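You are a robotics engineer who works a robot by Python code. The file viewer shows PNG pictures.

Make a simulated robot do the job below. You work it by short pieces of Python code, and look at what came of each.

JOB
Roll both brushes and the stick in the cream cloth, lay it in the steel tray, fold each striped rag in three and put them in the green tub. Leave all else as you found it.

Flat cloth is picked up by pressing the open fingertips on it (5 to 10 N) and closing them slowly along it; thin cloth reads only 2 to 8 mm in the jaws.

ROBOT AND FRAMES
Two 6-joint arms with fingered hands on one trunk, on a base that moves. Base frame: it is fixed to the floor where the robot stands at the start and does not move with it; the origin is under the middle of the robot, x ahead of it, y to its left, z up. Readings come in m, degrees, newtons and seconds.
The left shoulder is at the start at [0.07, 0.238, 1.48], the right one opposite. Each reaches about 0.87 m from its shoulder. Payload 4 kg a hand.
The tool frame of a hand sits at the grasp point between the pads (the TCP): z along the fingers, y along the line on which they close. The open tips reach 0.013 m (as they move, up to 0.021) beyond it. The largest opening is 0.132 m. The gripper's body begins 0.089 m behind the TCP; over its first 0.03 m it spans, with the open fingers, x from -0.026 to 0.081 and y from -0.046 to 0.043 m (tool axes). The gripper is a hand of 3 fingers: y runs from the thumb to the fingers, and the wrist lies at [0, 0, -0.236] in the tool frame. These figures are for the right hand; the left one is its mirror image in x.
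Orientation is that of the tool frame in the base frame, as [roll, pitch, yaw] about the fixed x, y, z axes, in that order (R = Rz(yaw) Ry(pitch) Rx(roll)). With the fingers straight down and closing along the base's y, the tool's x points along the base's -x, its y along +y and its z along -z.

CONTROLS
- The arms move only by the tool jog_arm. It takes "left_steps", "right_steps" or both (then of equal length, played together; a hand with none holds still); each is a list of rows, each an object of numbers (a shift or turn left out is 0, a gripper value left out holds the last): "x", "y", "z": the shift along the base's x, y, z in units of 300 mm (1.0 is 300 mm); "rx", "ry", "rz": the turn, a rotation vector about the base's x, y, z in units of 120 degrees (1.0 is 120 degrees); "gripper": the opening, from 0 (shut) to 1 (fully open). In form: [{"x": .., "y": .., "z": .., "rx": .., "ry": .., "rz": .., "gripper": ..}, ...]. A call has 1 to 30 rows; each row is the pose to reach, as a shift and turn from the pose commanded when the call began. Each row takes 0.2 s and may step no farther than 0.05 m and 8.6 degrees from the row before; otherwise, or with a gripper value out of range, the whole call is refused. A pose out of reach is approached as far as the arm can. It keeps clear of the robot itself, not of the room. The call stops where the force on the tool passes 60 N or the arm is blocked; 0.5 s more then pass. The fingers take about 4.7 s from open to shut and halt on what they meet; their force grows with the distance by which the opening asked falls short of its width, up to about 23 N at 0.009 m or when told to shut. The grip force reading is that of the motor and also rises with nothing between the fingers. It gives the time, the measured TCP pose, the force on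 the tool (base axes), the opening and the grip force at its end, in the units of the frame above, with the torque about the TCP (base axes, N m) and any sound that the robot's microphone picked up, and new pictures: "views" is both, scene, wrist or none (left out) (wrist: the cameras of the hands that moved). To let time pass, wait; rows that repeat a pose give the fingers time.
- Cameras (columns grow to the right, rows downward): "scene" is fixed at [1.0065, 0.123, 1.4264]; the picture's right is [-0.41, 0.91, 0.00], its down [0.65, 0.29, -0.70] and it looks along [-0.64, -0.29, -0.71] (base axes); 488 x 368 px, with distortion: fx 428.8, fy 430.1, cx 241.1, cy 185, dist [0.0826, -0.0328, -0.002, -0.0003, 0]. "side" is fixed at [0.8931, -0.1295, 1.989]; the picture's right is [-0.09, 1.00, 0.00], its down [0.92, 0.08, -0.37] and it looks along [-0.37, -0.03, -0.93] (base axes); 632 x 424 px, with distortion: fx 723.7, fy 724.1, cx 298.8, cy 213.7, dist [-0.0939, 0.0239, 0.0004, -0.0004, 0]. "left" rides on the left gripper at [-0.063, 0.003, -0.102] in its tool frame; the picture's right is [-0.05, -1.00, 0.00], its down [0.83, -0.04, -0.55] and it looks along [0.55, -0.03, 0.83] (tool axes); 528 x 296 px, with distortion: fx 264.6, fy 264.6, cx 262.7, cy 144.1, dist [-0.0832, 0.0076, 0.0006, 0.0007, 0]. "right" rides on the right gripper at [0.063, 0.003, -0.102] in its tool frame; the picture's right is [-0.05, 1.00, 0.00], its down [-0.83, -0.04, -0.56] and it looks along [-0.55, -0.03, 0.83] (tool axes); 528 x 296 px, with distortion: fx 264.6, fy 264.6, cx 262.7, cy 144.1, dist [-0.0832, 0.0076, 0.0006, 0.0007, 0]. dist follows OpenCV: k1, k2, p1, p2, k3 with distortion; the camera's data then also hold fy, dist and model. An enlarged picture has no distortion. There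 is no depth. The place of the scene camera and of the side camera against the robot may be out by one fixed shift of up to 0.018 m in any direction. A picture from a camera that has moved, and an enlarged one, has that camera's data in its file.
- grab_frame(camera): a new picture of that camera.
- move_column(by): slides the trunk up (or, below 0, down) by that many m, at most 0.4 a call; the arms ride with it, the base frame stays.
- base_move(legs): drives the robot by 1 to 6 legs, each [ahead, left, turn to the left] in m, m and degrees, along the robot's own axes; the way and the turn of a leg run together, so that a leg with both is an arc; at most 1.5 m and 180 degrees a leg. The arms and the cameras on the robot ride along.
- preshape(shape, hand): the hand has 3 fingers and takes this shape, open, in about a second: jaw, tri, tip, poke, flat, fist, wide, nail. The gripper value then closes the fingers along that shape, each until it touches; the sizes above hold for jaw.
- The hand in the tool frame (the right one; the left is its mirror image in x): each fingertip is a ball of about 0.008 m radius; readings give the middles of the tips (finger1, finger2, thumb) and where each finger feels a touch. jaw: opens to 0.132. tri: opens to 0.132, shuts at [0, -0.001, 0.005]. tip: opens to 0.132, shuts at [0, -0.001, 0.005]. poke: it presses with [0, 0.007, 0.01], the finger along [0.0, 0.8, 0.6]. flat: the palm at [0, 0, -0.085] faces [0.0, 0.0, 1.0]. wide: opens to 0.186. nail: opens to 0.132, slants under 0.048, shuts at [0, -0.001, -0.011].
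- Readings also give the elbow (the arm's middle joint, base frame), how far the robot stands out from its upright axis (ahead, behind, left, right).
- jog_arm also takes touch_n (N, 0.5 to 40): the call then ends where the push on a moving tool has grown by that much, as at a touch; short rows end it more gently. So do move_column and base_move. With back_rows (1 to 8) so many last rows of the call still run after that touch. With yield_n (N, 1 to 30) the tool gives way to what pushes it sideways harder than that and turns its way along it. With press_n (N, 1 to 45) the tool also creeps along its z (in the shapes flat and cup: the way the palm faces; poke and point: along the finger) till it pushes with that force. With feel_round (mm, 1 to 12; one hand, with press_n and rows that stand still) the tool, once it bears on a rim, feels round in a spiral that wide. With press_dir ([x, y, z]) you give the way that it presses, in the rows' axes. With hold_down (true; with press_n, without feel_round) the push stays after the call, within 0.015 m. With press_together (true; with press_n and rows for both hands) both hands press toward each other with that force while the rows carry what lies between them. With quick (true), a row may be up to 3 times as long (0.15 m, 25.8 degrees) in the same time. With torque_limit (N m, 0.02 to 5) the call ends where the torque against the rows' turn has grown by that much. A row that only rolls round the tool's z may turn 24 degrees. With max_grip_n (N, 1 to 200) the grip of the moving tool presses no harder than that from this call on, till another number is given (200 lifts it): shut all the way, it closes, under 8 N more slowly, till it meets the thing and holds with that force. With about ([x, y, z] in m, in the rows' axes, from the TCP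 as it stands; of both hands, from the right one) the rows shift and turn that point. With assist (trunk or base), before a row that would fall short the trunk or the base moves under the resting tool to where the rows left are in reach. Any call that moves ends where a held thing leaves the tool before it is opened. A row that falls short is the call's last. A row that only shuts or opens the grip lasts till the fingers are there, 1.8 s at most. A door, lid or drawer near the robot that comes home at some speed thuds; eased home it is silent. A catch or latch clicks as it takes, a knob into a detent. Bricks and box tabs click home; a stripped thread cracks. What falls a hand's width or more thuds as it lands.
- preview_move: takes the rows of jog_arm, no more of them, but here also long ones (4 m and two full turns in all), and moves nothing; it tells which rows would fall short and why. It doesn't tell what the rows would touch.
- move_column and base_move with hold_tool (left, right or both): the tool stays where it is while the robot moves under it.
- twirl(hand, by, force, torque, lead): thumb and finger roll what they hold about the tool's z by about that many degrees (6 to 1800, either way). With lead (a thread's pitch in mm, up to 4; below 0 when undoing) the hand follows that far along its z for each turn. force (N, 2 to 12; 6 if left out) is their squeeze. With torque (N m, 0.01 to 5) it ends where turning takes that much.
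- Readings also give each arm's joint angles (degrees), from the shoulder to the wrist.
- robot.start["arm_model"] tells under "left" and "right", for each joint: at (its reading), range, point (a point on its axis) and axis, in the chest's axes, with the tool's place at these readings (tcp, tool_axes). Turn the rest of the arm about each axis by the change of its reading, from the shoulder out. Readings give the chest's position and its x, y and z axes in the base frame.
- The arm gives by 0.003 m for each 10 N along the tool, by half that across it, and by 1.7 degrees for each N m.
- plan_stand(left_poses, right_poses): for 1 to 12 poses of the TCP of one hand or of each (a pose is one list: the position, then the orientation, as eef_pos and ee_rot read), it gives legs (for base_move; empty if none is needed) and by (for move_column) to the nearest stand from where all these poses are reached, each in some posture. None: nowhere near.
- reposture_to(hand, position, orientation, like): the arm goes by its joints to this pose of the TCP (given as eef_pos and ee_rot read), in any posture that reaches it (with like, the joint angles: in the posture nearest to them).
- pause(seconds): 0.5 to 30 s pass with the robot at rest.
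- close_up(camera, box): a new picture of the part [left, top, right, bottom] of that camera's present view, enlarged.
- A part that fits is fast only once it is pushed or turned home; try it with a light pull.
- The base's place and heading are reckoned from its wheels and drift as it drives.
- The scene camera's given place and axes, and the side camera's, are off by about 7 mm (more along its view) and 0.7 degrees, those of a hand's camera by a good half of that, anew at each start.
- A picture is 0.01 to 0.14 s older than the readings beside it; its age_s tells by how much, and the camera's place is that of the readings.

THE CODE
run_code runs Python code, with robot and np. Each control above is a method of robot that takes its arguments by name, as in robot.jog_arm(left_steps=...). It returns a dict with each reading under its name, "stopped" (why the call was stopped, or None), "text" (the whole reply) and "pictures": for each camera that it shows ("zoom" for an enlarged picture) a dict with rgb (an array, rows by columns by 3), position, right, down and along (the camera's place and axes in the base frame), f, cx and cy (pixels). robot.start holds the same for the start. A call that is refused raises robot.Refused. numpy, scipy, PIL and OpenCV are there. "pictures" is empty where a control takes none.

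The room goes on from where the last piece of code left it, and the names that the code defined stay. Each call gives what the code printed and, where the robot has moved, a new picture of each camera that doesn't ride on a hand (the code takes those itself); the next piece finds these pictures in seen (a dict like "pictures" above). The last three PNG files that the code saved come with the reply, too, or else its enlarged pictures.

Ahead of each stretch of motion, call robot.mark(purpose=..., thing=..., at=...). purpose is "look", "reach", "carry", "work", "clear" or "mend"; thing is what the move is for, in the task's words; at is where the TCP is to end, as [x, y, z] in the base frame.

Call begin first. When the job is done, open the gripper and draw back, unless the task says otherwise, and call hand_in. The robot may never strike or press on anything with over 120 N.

Request:
begin()

```text
The code runs in /workdir/runs/start0.
clock: 0.0
left_eef_pos: [0.605, 0.1376, 1.0039]
left_ee_rot: [180.0, -0.1, -180.0]
left_wrist_force: [0.0, 0.0, 0.0]
left_wrist_torque: [0.0, 0.0, 0.0]
left_opening: 0.1318
left_grasp_force: 0.1
left_shape: jaw
left_fingertips: [[-0.0116, 0.0739, 0.0056], [0.0119, 0.0745, 0.0048], [0.0006, -0.0751, 0.0045]]
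left_joint angles: [38.2, -10.8, 0.0, 55.0, -8.4, -93.6, 96.2]
left_elbow: [0.288, 0.178, 1.251]
right_eef_pos: [0.3255, -0.5308, 0.94]
right_ee_rot: [179.9, -0.1, 180.0]
right_wrist_force: [0.0, 0.0, 0.0]
right_wrist_torque: [0.0, 0.0, 0.0]
right_opening: 0.1318
right_grasp_force: 0.1
right_shape: jaw
right_fingertips: [[0.0112, 0.0737, 0.0049], [-0.0121, 0.0739, 0.0048], [0.0, -0.0746, 0.004]]
right_joint angles: [-21.3, 57.0, 0.0, 90.4, 56.8, -68.9, -89.6]
right_elbow: [0.034, -0.506, 1.307]
trunk travel left (down, up): [-0.926, 0.014]
robot x, y, heading: [-0.0017, 0.0014, -0.0]
stands out: [0.69, 0.24, 0.3, 0.62]
chest position: [0.0033, -0.002, 1.48]
chest axes: [[1.0, 0.0, -0.0022], [0.0, 1.0, 0.0014], [0.0022, -0.0014, 1.0]]
at 0 s; pictures: scene, side
```

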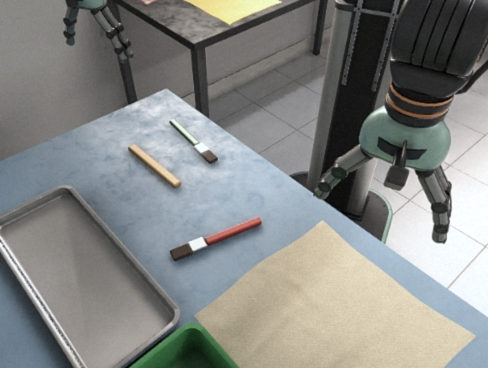

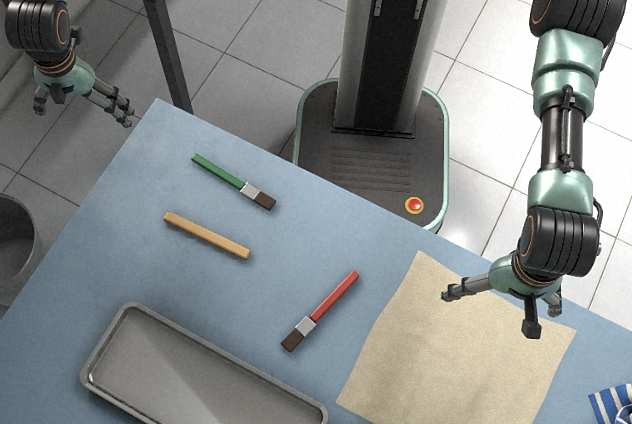

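```python
import numpy as np, cv2, json
from PIL import Image
print(robot.start.keys())
for k,v in robot.start.items():
    if k not in ('pictures',):
        print(k, v)
P={}
for c in ['scene','side','left','right']:
    r=robot.grab_frame(camera=c)
    p=r['pictures'][c]
    P[c]=p
    print(c,{k:v for k,v in p.items() if k!='rgb'})
def save(name,rgb,s=1):
    im=Image.fromarray(np.asarray(rgb).astype(np.uint8))
    if s!=1: im=im.resize((int(im.width*s),int(im.height*s)),Image.LANCZOS)
    im.save(name)
save('l.png',P['left']['rgb'],2);save('r.png',P['right']['rgb'],2);save('s.png',P['side']['rgb'],2)
```

```text
dict_keys(['stopped', 'text', 'clock', 'left_eef_pos', 'left_ee_rot', 'left_wrist_force', 'left_wrist_torque', 'left_opening', 'left_grasp_force', 'left_shape', 'left_fingertips', 'left_joint angles', 'left_elbow', 'right_eef_pos', 'right_ee_rot', 'right_wrist_force', 'right_wrist_torque', 'right_opening', 'right_grasp_force', 'right_shape', 'right_fingertips', 'right_joint angles', 'right_elbow', 'trunk travel left (down, up)', 'robot x, y, heading', 'stands out', 'chest position', 'chest axes', 'pictures', 'arm_model'])
stopped None
text clock: 0.0
left_eef_pos: [0.605, 0.1376, 1.0039]
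left_ee_rot: [180.0, -0.1, -180.0]
left_wrist_force: [0.0, 0.0, 0.0]
left_wrist_torque: [0.0, 0.0, 0.0]
left_opening: 0.1318
left_grasp_force: 0.1
left_shape: jaw
left_fingertips: [[-0.0116, 0.0739, 0.0056], [0.0119, 0.0745, 0.0048], [0.0006, -0.0751, 0.0045]]
left_joint angles: [38.2, -10.8, 0.0, 55.0, -8.4, -93.6, 96.2]
left_elbow: [0.288, 0.178, 1.251]
right_eef_pos: [0.3255, -0.5308, 0.94]
right_ee_rot: [179.9, -0.1, 180.0]
right_wrist_force: [0.0, 0.0, 0.0]
right_wrist_torque: [0.0, 0.0, 0.0]
right_opening: 0.1318
right_grasp_force: 0.1
right_shape: jaw
right_fingertips: [[0.0112, 0.0737, 0.0049], [-0.0121, 0.0739, 0.0048], [0.0, -0.0746, 0.004]]
right_joint angles: [-21.3, 57.0, 0.0, 90.4, 56.8, -68.9, -89.6]
right_elbow: [0.034, -0.506, 1.307]
trunk travel left (down, up): [-0.926, 0.014]
robot x, y, heading: [-0.0017, 0.0014, -0.0]
stands out: [0.69, 0.24, 0.3, 0.62]
chest position: [0.0033, -0.002, 1.48]
chest axes: [[1.0, 0.0, -0.0022], [0.0, 1.0, 0.0014], [0.0022, -0.0014, 1.0]]
clock 0.0
left_eef_pos [0.605, 0.1376, 1.0039]
left_ee_rot [180.0, -0.1, -180.0]
left_wrist_force [0.0, 0.0, 0.0]
left_wrist_torque [0.0, 0.0, 0.0]
left_opening 0.1318
left_grasp_force 0.1
left_shape jaw
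left_fingertips [[-0.0116, 0.0739, 0.0056], [0.0119, 0.0745, 0.0048], [0.0006, -0.0751, 0.0045]]
left_joint angles [38.2, -10.8, 0.0, 55.0, -8.4, -93.6, 96.2]
left_elbow [0.288, 0.178, 1.251]
right_eef_pos [0.3255, -0.5308, 0.94]
right_ee_rot [179.9, -0.1, 180.0]
right_wrist_force [0.0, 0.0, 0.0]
right_wrist_torque [0.0, 0.0, 0.0]
right_opening 0.1318
right_grasp_force 0.1
right_shape jaw
right_fingertips [[0.0112, 0.0737, 0.0049], [-0.0121, 0.0739, 0.0048], [0.0, -0.0746, 0.004]]
right_joint angles [-21.3, 57.0, 0.0, 90.4, 56.8, -68.9, -89.6]
right_elbow [0.034, -0.506, 1.307]
trunk travel left (down, up) [-0.926, 0.014]
robot x, y, heading [-0.0017, 0.0014, -0.0]
stands out [0.69, 0.24, 0.3, 0.62]
chest position [0.0033, -0.002, 1.48]
chest axes [[1.0, 0.0, -0.0022], [0.0, 1.0, 0.0014], [0.0022, -0.0014, 1.0]]
arm_model {'left': {'at': [38.2, -10.78, 0.0, 54.96, -8.42, -93.56, 96.17], 'range': [[-66.0, 170.0], [-23.0, 147.0], [0.0, 0.0], [2.0, 144.0], [-164.0, 164.0], [-115.0, 115.0], [-172.0, 172.0]], 'point': [[0.0667, 0.1699, 0.0004], [0.0667, 0.2397, 0.0003], [0.1253, 0.2216, -0.0738], [0.2855, 0.1794, -0.2281], [0.3871, 0.1639, -0.251], [0.5999, 0.1409, -0.237], [0.6, 0.1408, -0.292]], 'axis': [[0.0, -1.0, 0.0014], [0.7845, 0.0008, 0.6202], [0.0, 0.0, 0.0], [-0.116, -0.9821, 0.1481], [-0.9921, 0.1073, -0.0654], [-0.1077, -0.9942, 0.002], [-0.003, 0.0023, 1.0]], 'slides': [False, False, False, False, False, False, False], 'tcp': [0.6006, 0.1404, -0.4733], 'tool_axes': [[-1.0, 0.0002, -0.003], [0.0002, 1.0, -0.0023], [0.003, -0.0023, -1.0]]}, 'right': {'at': [-21.27, 56.97, 0.0, 90.43, 56.81, -68.92, -89.61], 'range': [[-66.0, 170.0], [-23.0, 147.0], [0.0, 0.0], [2.0, 144.0], [-164.0, 164.0], [-115.0, 115.0], [-172.0, 172.0]], 'point': [[0.0667, -0.1658, 0.0008], [0.0667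, -0.2356, 0.0009], [0.0478, -0.3163, -0.0479], [0.0316, -0.5046, -0.1725], [0.1202, -0.5291, -0.2238], [0.3206, -0.5279, -0.3003], [0.3208, -0.528, -0.3553]], 'axis': [[0.0, -1.0, 0.0014], [-0.9327, 0.0005, 0.3608], [0.0, 0.0, 0.0], [0.3024, -0.544, 0.7827], [0.9341, 0.0059, -0.3569], [0.0069, -1.0, 0.0016], [0.0031, -0.0016, -1.0]], 'slides': [False, False, False, False, False, False, False], 'tcp': [0.3213, -0.5282, -0.5367], 'tool_axes': [[-1.0, 0.0, -0.0031], [0.0, 1.0, -0.0016], [0.0031, -0.0016, -1.0]]}}
scene {'position': array([1.0065, 0.123 , 1.4264]), 'right': array([-0.4129,  0.9108,  0.    ]), 'down': array([ 0.6467,  0.2931, -0.7042]), 'along': array([-0.6413, -0.2907, -0.71  ]), 'f': 428.8, 'cx': 241.1, 'cy': 185.0, 'fy': 430.1, 'dist': array([ 0.0826, -0.0328, -0.002 , -0.0003,  0.    ]), 'model': 'radial', 'age_s': 0.049}
side {'position': array([ 0.8931, -0.1295,  1.989 ]), 'right': array([-0.0876,  0.9962,  0.    ]), 'down': array([ 0.9237,  0.0812, -0.3744]), 'along': array([-0.373 , -0.0328, -0.9273]), 'f': 723.7, 'cx': 298.8, 'cy': 213.7, 'fy': 724.1, 'dist': array([-0.0939,  0.0239,  0.0004, -0.0004,  0.    ]), 'model': 'radial', 'age_s': 0.052}
left {'position': array([0.6677, 0.1419, 1.1058]), 'right': array([ 0.0517, -0.9987, -0.001 ]), 'down': array([-0.8295, -0.0435,  0.5567]), 'along': array([-0.556 , -0.0279, -0.8307]), 'f': 264.6, 'cx': 262.7, 'cy': 144.1, 'fy': 264.6, 'dist': array([-0.0832,  0.0076,  0.0006,  0.0007,  0.    ]), 'model': 'radial', 'age_s': 0.041}
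right {'position': array([ 0.2621, -0.5276,  1.0418]), 'right': array([0.0519, 0.9987, 0.0015]), 'down': array([ 0.8318, -0.044 ,  0.5534]), 'along': array([ 0.5528, -0.0276, -0.8329]), 'f': 264.6, 'cx': 262.7, 'cy': 144.1, 'fy': 264.6, 'dist': array([-0.0832,  0.0076,  0.0006,  0.0007,  0.    ]), 'model': 'radial', 'age_s': 0.033}
at 0 s; pictures: l.png, r.png, s.png
```

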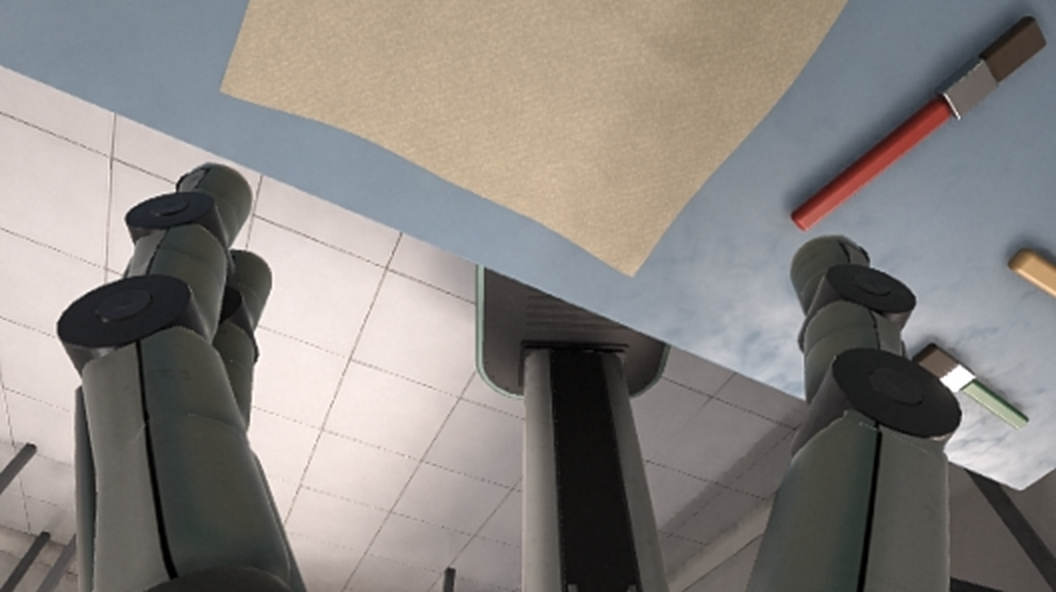

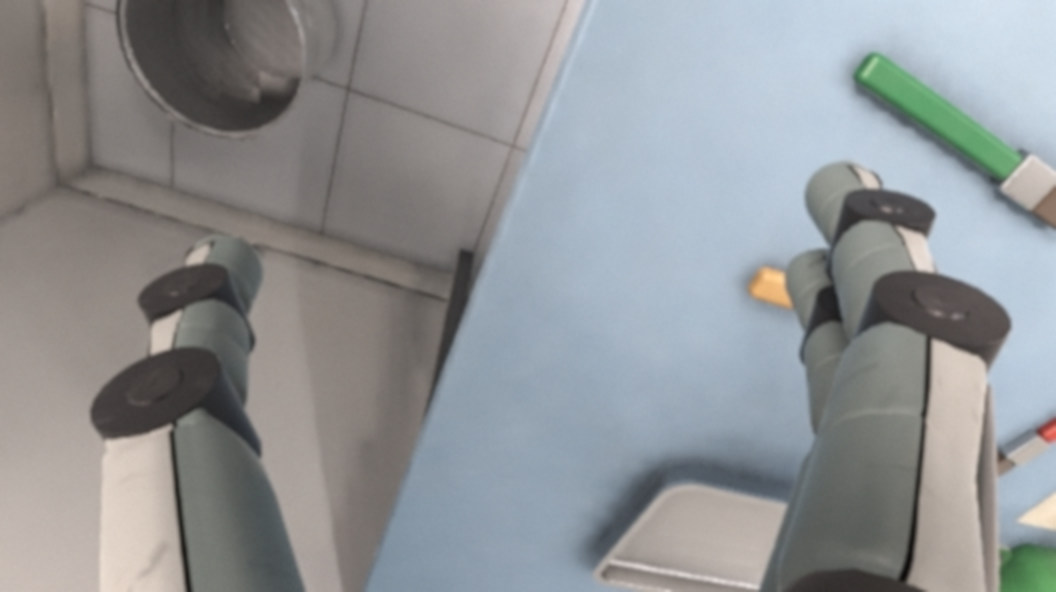

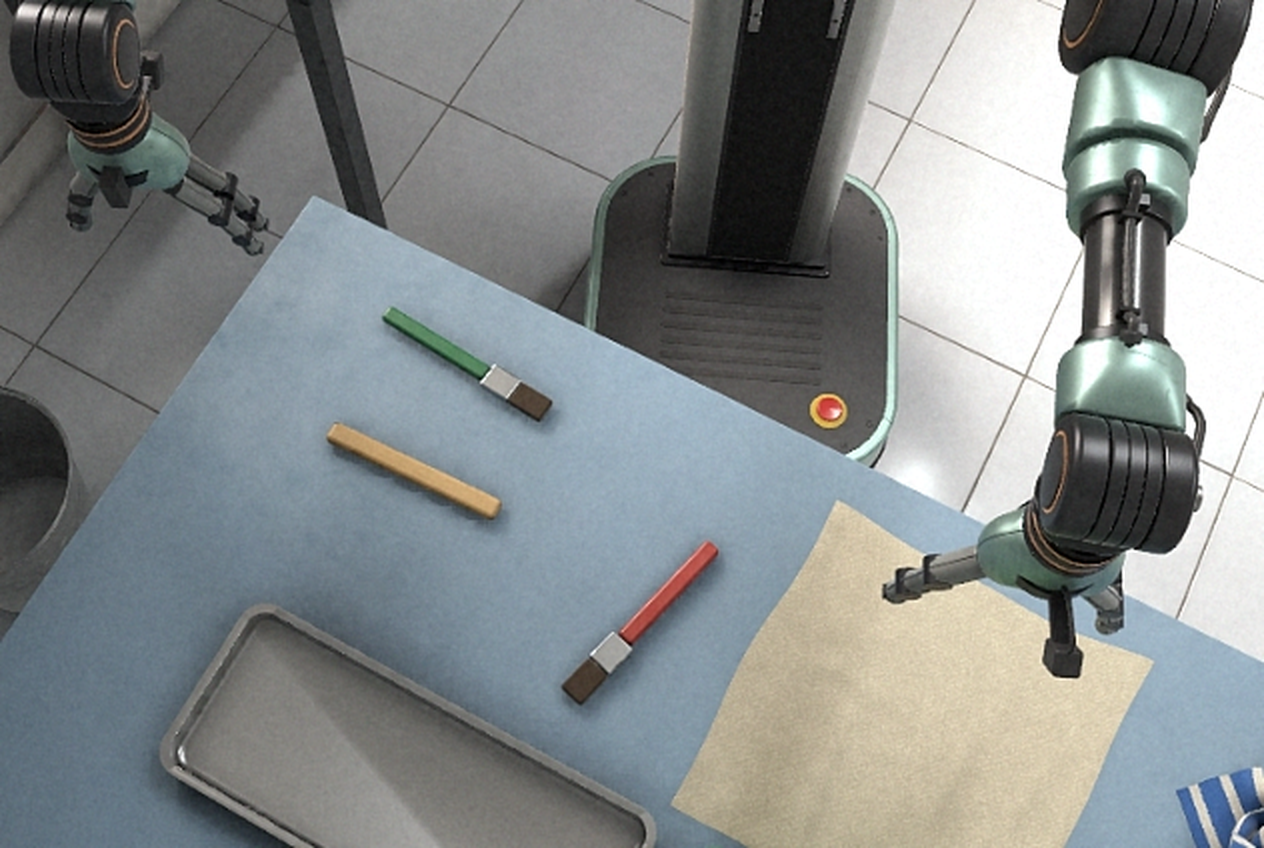

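```python
from scipy.spatial.transform import Rotation as Rot
def ray(p,u,v):
    K=np.array([[p['f'],0,p['cx']],[0,p.get('fy',p['f']),p['cy']],[0,0,1.]])
    d=np.array(p.get('dist',np.zeros(5)),float) if p.get('dist') is not None else np.zeros(5)
    n=cv2.undistortPointsIter(np.array([[[u,v]]],float),K,d,None,None,(3,50,1e-9))[0,0]
    w=np.array(p['right'])*n[0]+np.array(p['down'])*n[1]+np.array(p['along'])
    return np.array(p['position'],float),w/np.linalg.norm(w)
def onz(p,u,v,z):
    o,w=ray(p,u,v); return o+w*(z-o[2])/w[2]
def proj(p,X):
    X=np.atleast_2d(X)-np.array(p['position'])
    c=np.stack([X@np.array(p['right']),X@np.array(p['down']),X@np.array(p['along'])],1)
    x=c[:,0]/c[:,2];y=c[:,1]/c[:,2]
    d=p.get('dist'); d=np.zeros(5) if d is None else np.array(d)
    r2=x*x+y*y; k=1+d[0]*r2+d[1]*r2**2+d[4]*r2**3
    xd=x*k+2*d[2]*x*y+d[3]*(r2+2*x*x); yd=y*k+d[2]*(r2+2*y*y)+2*d[3]*x*y
    uv=np.stack([p['f']*xd+p['cx'],p.get('fy',p['f'])*yd+p['cy']],1)
    uv[(c[:,2]<=0.01)|(r2>2.5)]=-1e4
    return uv
def tri(*obs):
    A=np.zeros((3,3));b=np.zeros(3)
    for p,u,v in obs:
        o,w=ray(p,u,v);M=np.eye(3)-np.outer(w,w);A+=M;b+=M@o
    X=np.linalg.solve(A,b)
    e=[np.linalg.norm(np.cross(X-ray(p,u,v)[0],ray(p,u,v)[1])) for p,u,v in obs]
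    return X.round(4),np.round(e,4)
sc,sd,L,Rr=P['scene'],P['side'],P['left'],P['right']
print('cloth c1',tri((sc,323,221),(sd,418.5,250),(L,316.5,138)))
print('cloth c1',tri((sc,323,221),(sd,418.5,250)))
print('cloth c2',tri((sc,476,336),(sd,577,330.5),(L,110,45.5)))
print('cloth c2',tri((sc,476,336),(sd,577,330.5)))
print('cloth c3',tri((sc,195,316),(sd,335.5,402)))
print('table corner',tri((sc,167,88.5),(sd,156.5,98),(L,510,245)))
print('table corner',tri((sc,167,88.5),(sd,156.5,98)))
save('sc.png',sc['rgb'],3)
z=robot.close_up(camera='side',box=[480,320,632,424]);save('z1.png',z['pictures']['zoom']['rgb'])
z=robot.close_up(camera='scene',box=[0,170,300,368]);save('z2.png',z['pictures']['zoom']['rgb'])
print({k:v for k,v in z['pictures']['zoom'].items() if k!='rgb'},z['pictures']['zoom']['rgb'].shape)
```

```text
cloth c1 (array([0.4572, 0.0475, 0.7811]), array([0.0075, 0.0027, 0.0081]))
cloth c1 (array([0.4614, 0.0449, 0.7952]), array([0.0024, 0.0024]))
cloth c2 (array([0.588 , 0.3151, 0.8022]), array([0.0022, 0.0021, 0.0032]))
cloth c2 (array([0.5848, 0.3171, 0.7988]), array([0.0012, 0.0012]))
cloth c3 (array([ 0.7337, -0.0825,  0.7956]), array([0.0018, 0.0018]))
table corner (array([ 0.1805, -0.471 ,  0.7718]), array([0.0121, 0.0042, 0.0088]))
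table corner (array([ 0.1978, -0.4609,  0.7978]), array([0.0034, 0.0034]))
{'position': array([1.0065, 0.123 , 1.4264]), 'right': array([-0.4129,  0.9108,  0.    ]), 'down': array([ 0.6467,  0.2931, -0.7042]), 'along': array([-0.6413, -0.2907, -0.71  ]), 'f': 710.2, 'cx': 390.5, 'cy': 66.4, 'age_s': 0.049} (372, 488, 3)
at 0 s; pictures: sc.png, z1.png, z2.png
```

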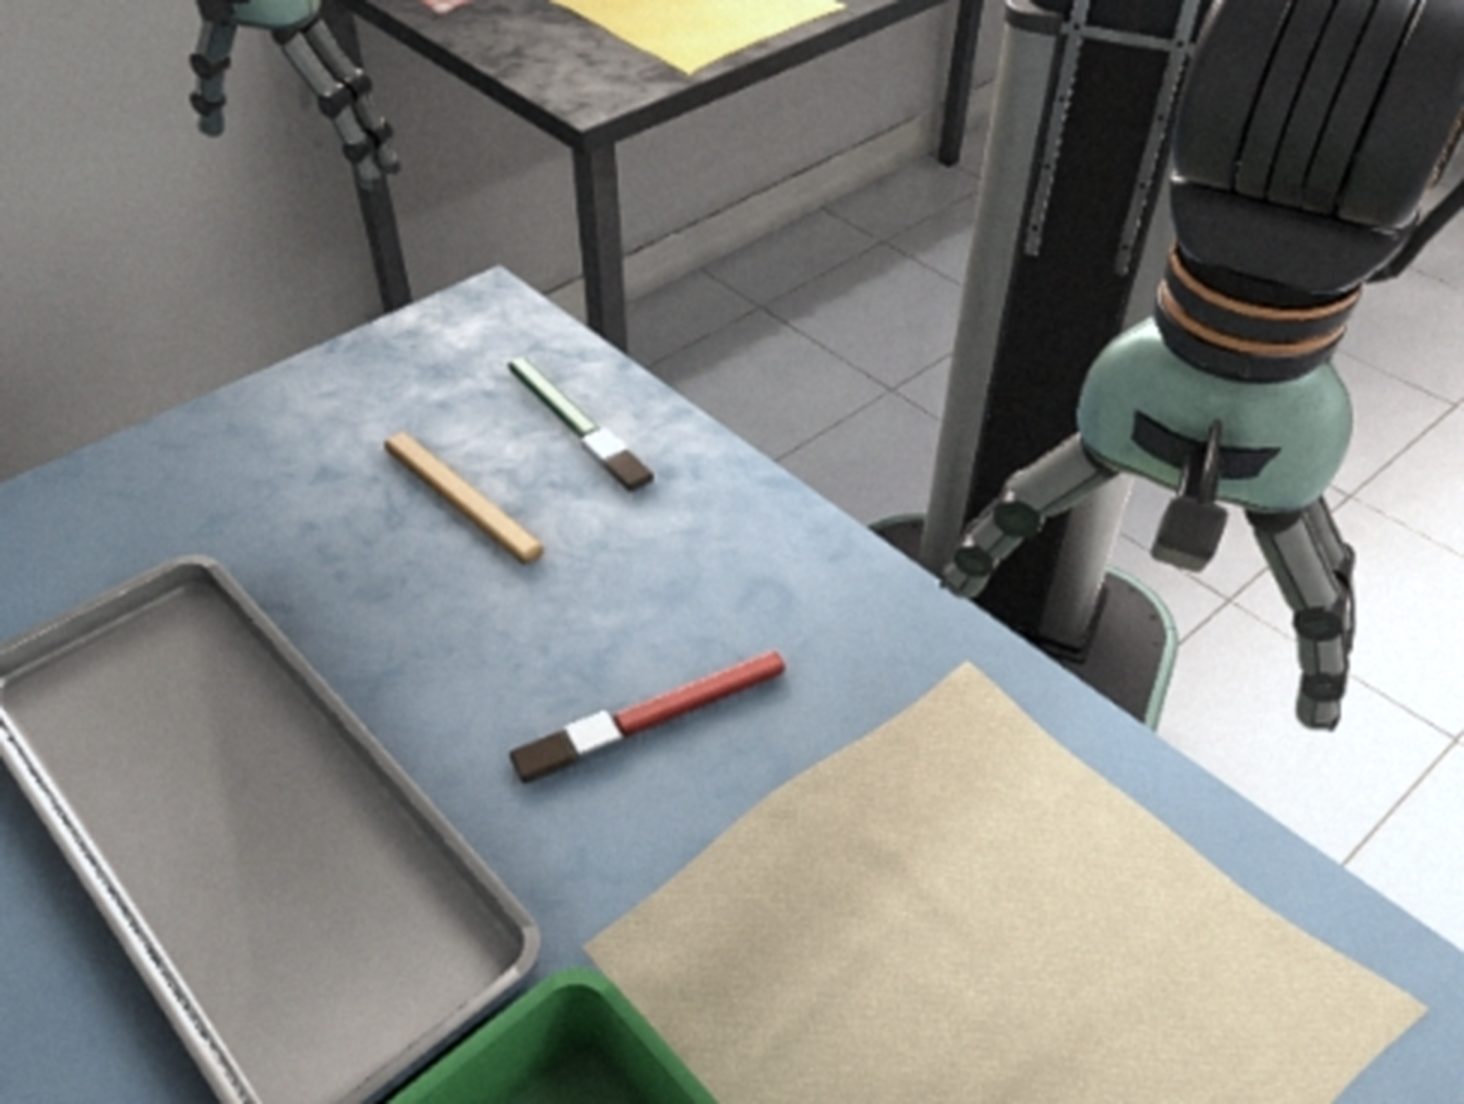

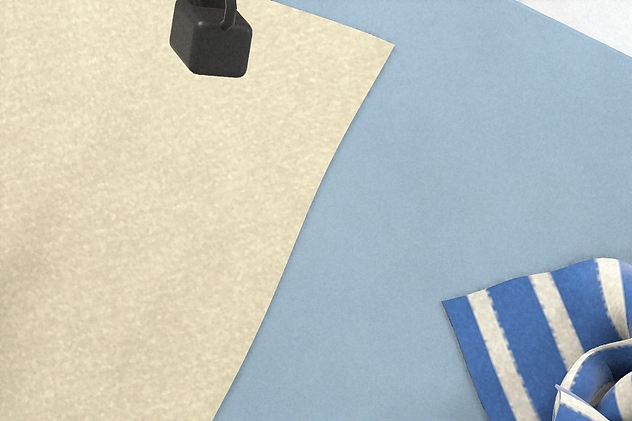

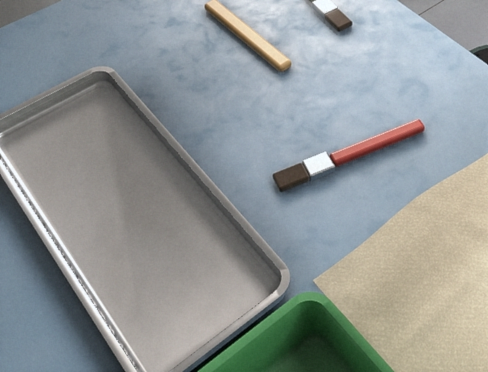

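```python
ZT=0.797
a=onz(sd,156.5,98,ZT);b=onz(sd,632,331,ZT);print(a,b,np.degrees(np.arctan2(*(b-a)[[1,0]])))
a2=onz(sc,167,88.5,ZT);b2=onz(sc,488,315.5,ZT);print(a2,b2,np.degrees(np.arctan2(*(b2-a2)[[1,0]])))
c=onz(sd,0,319,ZT);print(c,np.degrees(np.arctan2(*(c-a)[[1,0]])))
def ortho(p,o,th,ur,vr,z,res=0.001,grid=0.05):
    # u: into table (up in picture), v: left (left in picture)
    eu=np.array([np.cos(th),np.sin(th),0]);ev=np.array([-np.sin(th),np.cos(th),0])
    us=np.arange(ur[1],ur[0],-res);vs=np.arange(vr[1],vr[0],-res)
    U,V=np.meshgrid(us,vs,indexing='ij')
    X=np.array([o[0],o[1],z])+U[...,None]*eu+V[...,None]*ev
    uv=proj(p,X.reshape(-1,3)).reshape(*U.shape,2).astype(np.float32)
    im=cv2.remap(np.asarray(p['rgb']).astype(np.uint8),uv[...,0],uv[...,1],cv2.INTER_CUBIC)
    if grid:
        ov=im.copy()
        for u in np.arange(np.ceil(ur[0]/grid)*grid,ur[1],grid):
            r=int(round((ur[1]-u)/res));cv2.line(ov,(0,r),(im.shape[1],r),(255,255,0),1)
        for v in np.arange(np.ceil(vr[0]/grid)*grid,vr[1],grid):
            c=int(round((vr[1]-v)/res));cv2.line(ov,(c,0),(c,im.shape[0]),(255,255,0),1)
        im=cv2.addWeighted(ov,0.3,im,0.7,0)
        for u in np.arange(np.ceil(ur[0]/grid)*grid,ur[1],grid):
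            r=int(round((ur[1]-u)/res));cv2.putText(im,'%.2f'%u,(2,r-2),0,0.4,(255,0,255),1)
        for v in np.arange(np.ceil(vr[0]/grid)*grid,vr[1],grid):
            c=int(round((vr[1]-v)/res));cv2.putText(im,'%.2f'%v,(c+2,12),0,0.4,(255,0,255),1)
    return im
TH=np.radians(-26)
save('o1.png',ortho(sd,[0,0],TH,(0.25,1.05),(-0.45,0.8),ZT))
save('o2.png',ortho(sc,[0,0],TH,(0.25,1.05),(-0.45,0.8),ZT))
save('o3.png',ortho(L,[0,0],TH,(0.25,1.05),(-0.45,0.8),ZT))
```

```text
[ 0.20001433 -0.46339199  0.797     ] [0.57822847 0.41247003 0.797     ] 66.64438026021149
[ 0.19376037 -0.45965475  0.797     ] [0.53975442 0.33346678 0.797     ] 66.43107972586584
[ 0.65098233 -0.66229516  0.797     ] -23.800275011485763
at 0 s; pictures: o1.png, o2.png, o3.png
```

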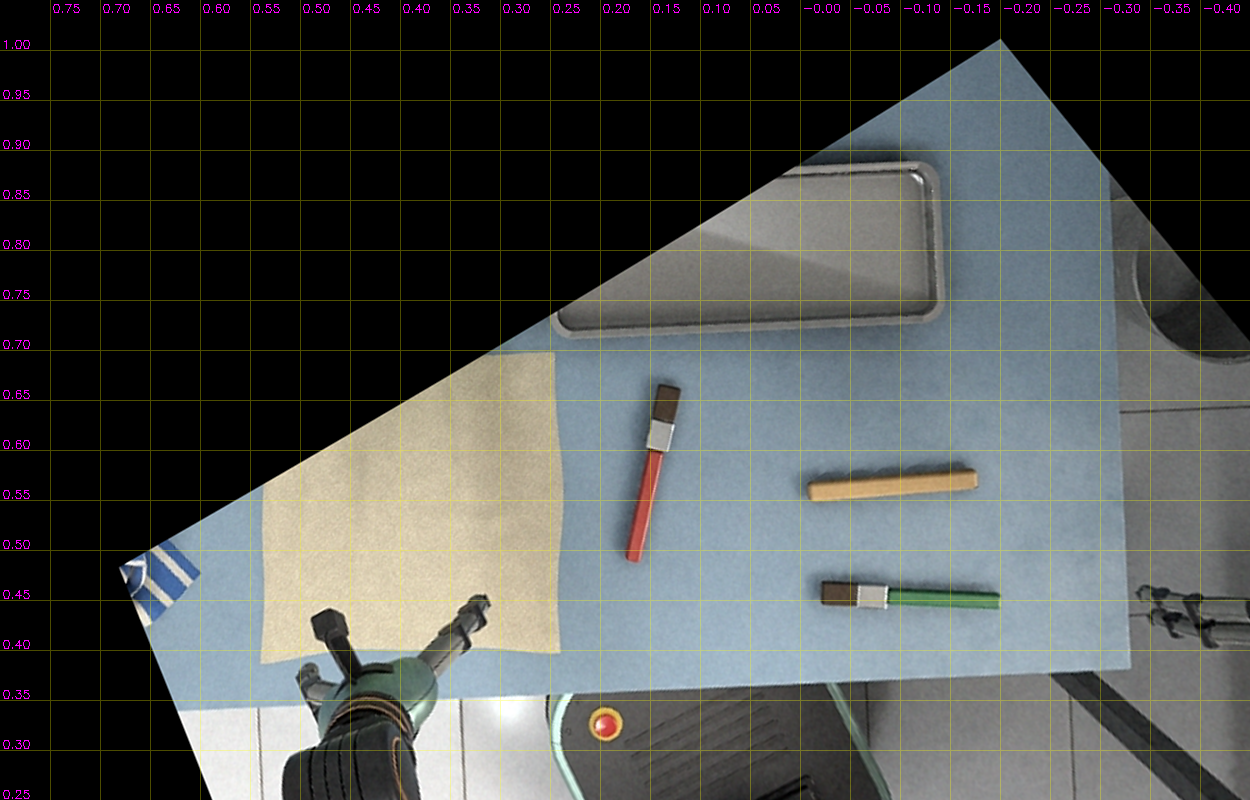

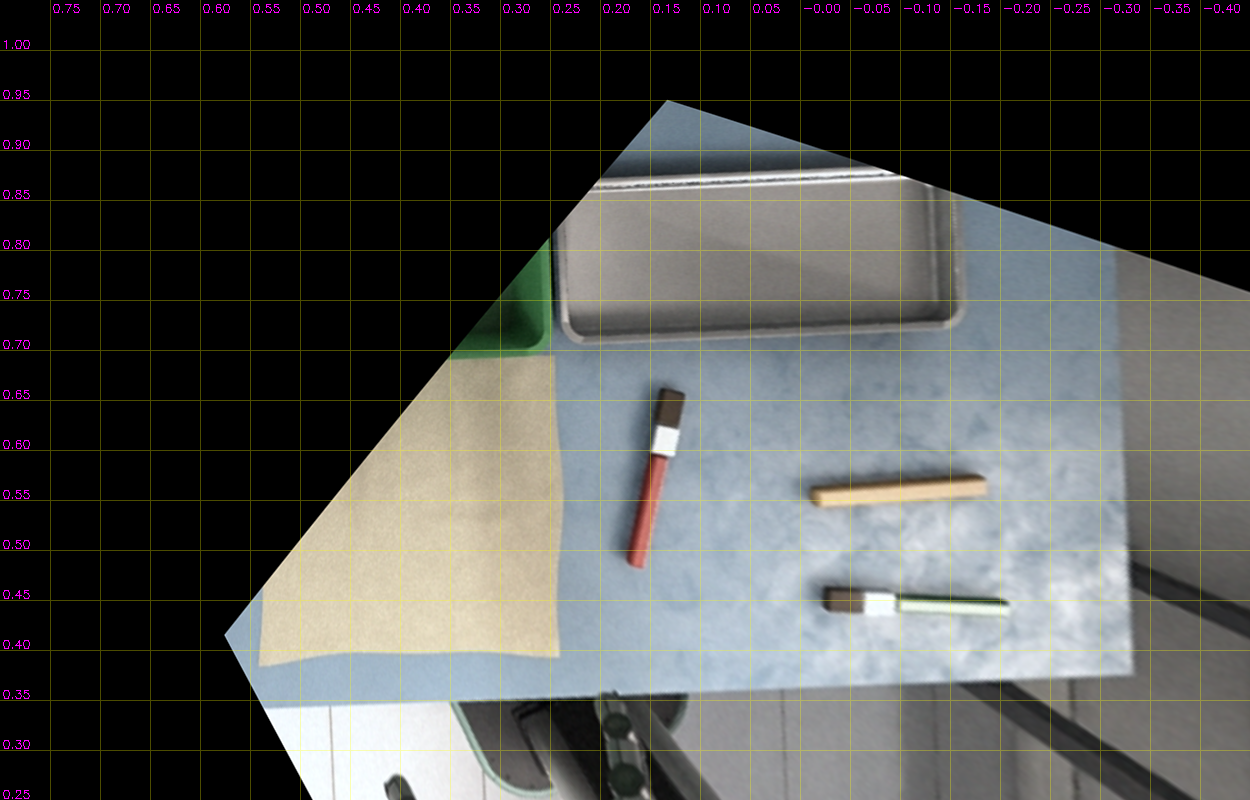

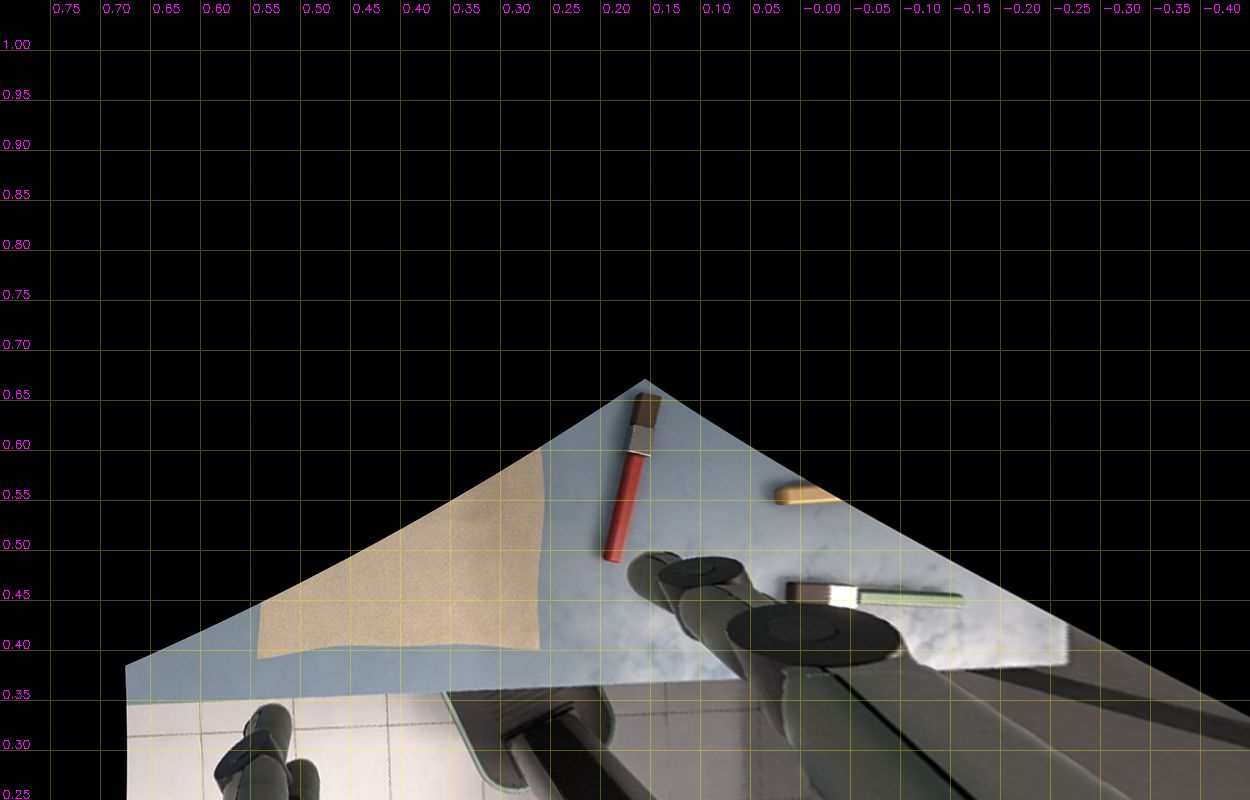

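```python
TH=np.radians(-23.5)
def R_of(rpy): return Rot.from_euler('xyz',rpy,degrees=True).as_matrix()
def tips(st,h):
    return np.array(st[h+'_eef_pos'])+np.array(st[h+'_fingertips'])@R_of(st[h+'_ee_rot']).T
st=robot.start
def zoom(cam,box):
    return robot.close_up(camera=cam,box=box)['pictures']['zoom']
def draw(p,X,s=1,r=0.008):
    im=np.asarray(p['rgb']).astype(np.uint8).copy()
    if s!=1: im=cv2.resize(im,None,fx=s,fy=s,interpolation=cv2.INTER_CUBIC)
    for x in np.atleast_2d(X):
        u,v=proj(p,x)[0]
        d=(x-p['position'])@p['along']
        if u>-1000: cv2.circle(im,(int(round((u+.5)*s-.5)),int(round((v+.5)*s-.5))),max(2,int(r*p['f']/d*s)),(255,0,0),1)
    return im
T=np.vstack([tips(st,'left'),tips(st,'right')])
zs=[zoom('side',[430,250,590,356]),zoom('side',[10,50,170,156]),zoom('scene',[300,140,470,268]),zoom('scene',[40,0,170,98])]
a=np.vstack([np.hstack([draw(zs[0],T),draw(zs[1],T)])])
save('a.png',a)
save('b.png',np.hstack([cv2.resize(draw(zs[2],T),(650,490)),cv2.resize(draw(zs[3],T),(650,490))]))
save('c.png',np.vstack([draw(L,T,2),draw(Rr,T,2)]))
```

```text
at 0 s; pictures: a.png, b.png, c.png
```

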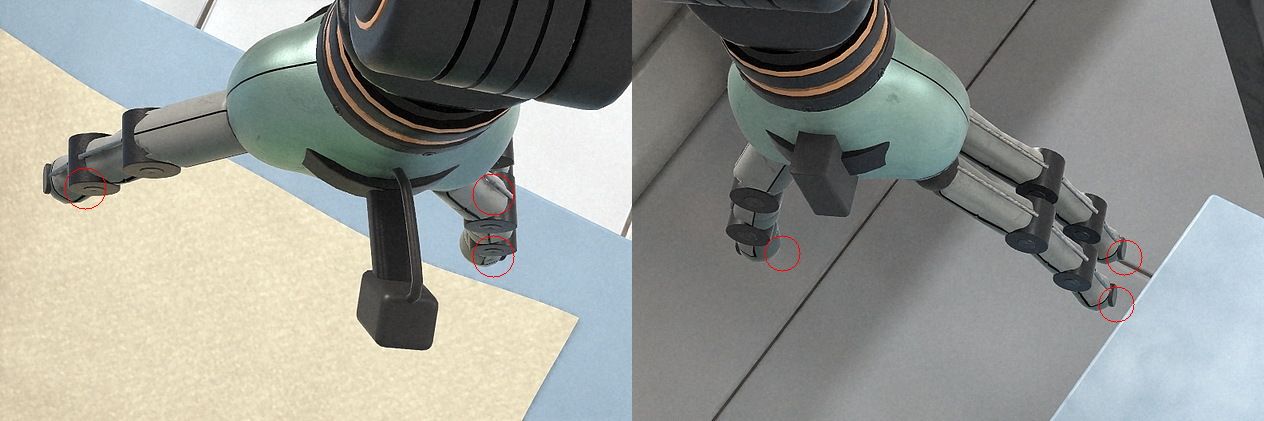

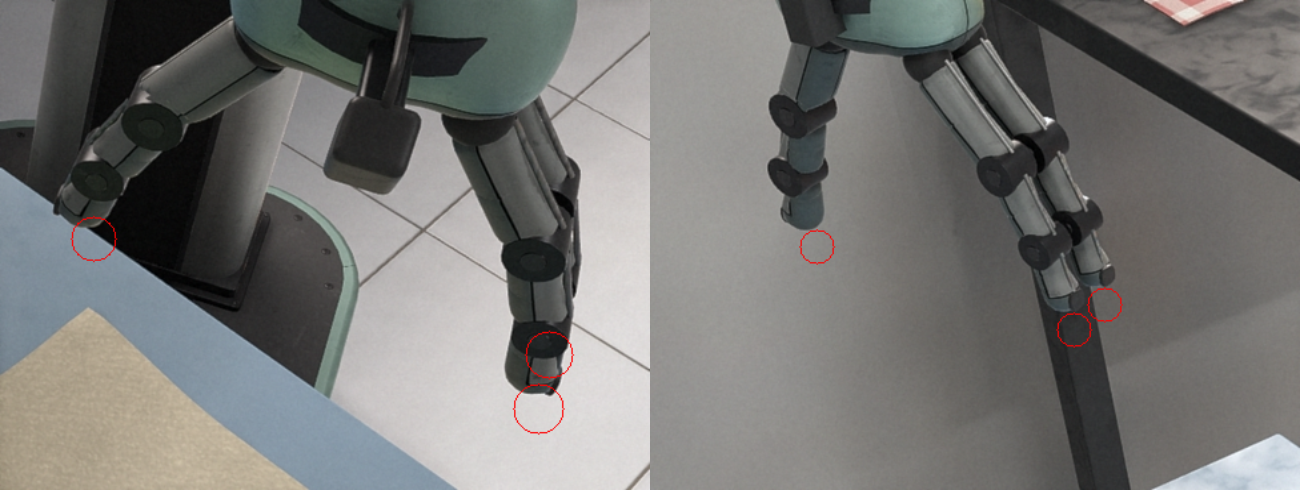

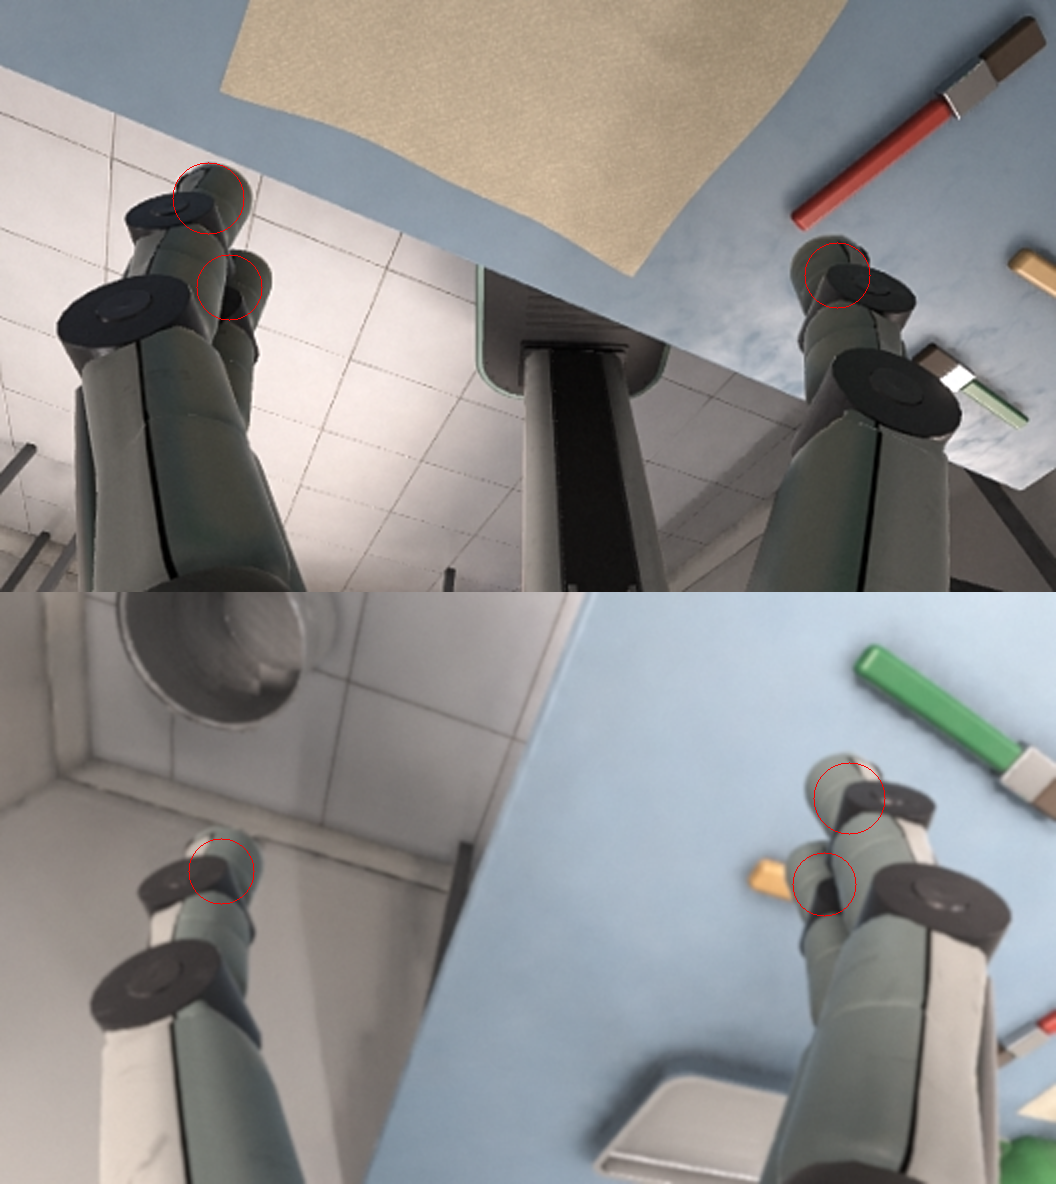

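```python
from scipy.optimize import least_squares
def adj(p,dp,dr):
    q=dict(p);Rm=Rot.from_rotvec(dr).as_matrix()
    q['position']=np.array(p['position'])+dp
    for k in('right','down','along'): q[k]=Rm@np.array(p[k])
    return q
tl,tr=tips(st,'left'),tips(st,'right')
s2=zs[2]['rgb'].shape;s3=zs[3]['rgb'].shape
known=[('side',zs[0],(66,185),tl[2]),('side',zs[0],(484,245),tl[0]),
 ('side',zs[1],(757-632,243),tr[2]),('side',zs[1],(1100-632,293),tr[1]),('side',zs[1],(1108-632,247),tr[0]),
 ('scene',zs[2],(80*s2[1]/650,204*s2[0]/490),tl[2]),('scene',zs[2],(534*s2[1]/650,368*s2[0]/490),tl[0]),
 ('scene',zs[3],((804-650)*s3[1]/650,213*s3[0]/490),tr[2]),('scene',zs[3],((1064-650)*s3[1]/650,295*s3[0]/490),tr[1]),('scene',zs[3],((1096-650)*s3[1]/650,270*s3[0]/490),tr[0])]
pts=[[('scene',sc,323,221),('side',sd,418.5,250),('left',L,316.5,138)],
 [('scene',sc,476,336),('side',sd,577,330.5),('left',L,110,45.5)],
 [('scene',sc,195,316),('side',sd,335.5,402)],
 [('scene',sc,167,88.5),('side',sd,156.5,98),('left',L,510,245)]]
def cams(x):
    return {'scene':(x[0:3]+x[3:6],x[6:9]),'side':(x[0:3]+x[9:12],x[12:15]),'left':(x[15:18],x[18:21])}
def res(x):
    C=cams(x);r=[]
    for c,p,uv,X in known:
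        q=adj(p,*C[c]);d=np.linalg.norm(X-q['position'])
        r+=list((proj(q,X)[0]-uv)*d/q['f']/0.0015)
    for i,ob in enumerate(pts):
        X=np.array([x[22+2*i],x[23+2*i],x[21]+(0.001 if i<3 else 0)])
        for c,p,u,v in ob: r+=list((proj(adj(p,*C[c]),X)[0]-(u,v))/0.8)
    r+=list(x[0:3]/0.01)+list(x[3:6]/0.005)+list(x[6:9]/0.008)+list(x[9:12]/0.005)+list(x[12:15]/0.008)+list(x[15:18]/0.002)+list(x[18:21]/0.005)
    return np.array(r)
x0=np.zeros(30);x0[21]=0.785;x0[22:]=[.46,.05,.585,.32,.73,-.08,.2,-.46]
s=least_squares(res,x0);print(s.x.round(4),s.cost)
CAL=cams(s.x);ZT=s.x[21]
# arm model
AM=robot.start['arm_model']
def fk(h,q):
    m=AM[h];Rm=np.eye(3);t=np.zeros(3);P_=[]
    for i in range(7):
        a=np.array(m['axis'][i]);p=np.array(m['point'][i]);P_.append(Rm@p+t)
        if i==2: continue
        Ri=Rot.from_rotvec(a/np.linalg.norm(a)*np.radians(q[i]-m['at'][i])).as_matrix()
        t=Rm@(p-Ri@p)+t;Rm=Rm@Ri
    return Rm@np.array(m['tcp'])+t,Rm@np.array(m['tool_axes']).T,P_
def ik(h,p,Rm,q0):
    rg=np.array(AM[h]['range'],float);idx=[0,1,3,4,5,6]
    def f(x):
        q=np.zeros(7);q[idx]=x;a,b,_=fk(h,q)
        return np.r_[(a-p),0.2*Rot.from_matrix(b@Rm.T).as_rotvec()]
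    s=least_squares(f,np.clip(np.array(q0,float)[idx],rg[idx,0]+.1,rg[idx,1]-.1),bounds=(rg[idx,0],rg[idx,1]),xtol=1e-6,ftol=1e-8)
    q=np.zeros(7);q[idx]=s.x
    return q,np.linalg.norm(s.fun)
EU=np.array([np.cos(TH),np.sin(TH),0]);EV=np.array([-np.sin(TH),np.cos(TH),0]);EZ=np.array([0,0,1.])
def W(u,v,z): return u*EU+v*EV+z*EZ
def UV(X): X=np.array(X);return np.array([X@EU,X@EV,X[...,2]]).T
sdc=adj(sd,*CAL['side']);scc=adj(sc,*CAL['scene'])
save('o1.png',ortho(sdc,[0,0],TH,(0.3,0.95),(-0.4,0.7),ZT+0.01))
save('o2.png',ortho(scc,[0,0],TH,(0.3,0.95),(-0.4,0.7),ZT+0.01))
z1=zoom('side',[150,140,300,270]);z2=zoom('scene',[115,105,235,195])
save('a.png',np.hstack([cv2.resize(z1['rgb'],None,fx=600/z1['rgb'].shape[0],fy=600/z1['rgb'].shape[0]),cv2.resize(z2['rgb'],None,fx=600/z2['rgb'].shape[0],fy=600/z2['rgb'].shape[0])]))
```

```text
[ 7.000e-04  5.800e-03 -8.000e-03  7.000e-04  1.000e-03 -2.100e-03
 -7.000e-04 -5.200e-03  1.100e-03 -5.000e-04  5.000e-04  1.000e-04
 -2.000e-04  1.000e-04 -1.100e-03 -3.000e-04  6.000e-04  1.000e-03
 -3.600e-03  4.100e-03  2.400e-03  7.756e-01  4.595e-01  5.080e-02
  5.823e-01  3.273e-01  7.338e-01 -7.750e-02  1.913e-01 -4.600e-01] 8.033318942964907
at 0 s; pictures: o1.png, o2.png, a.png
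```

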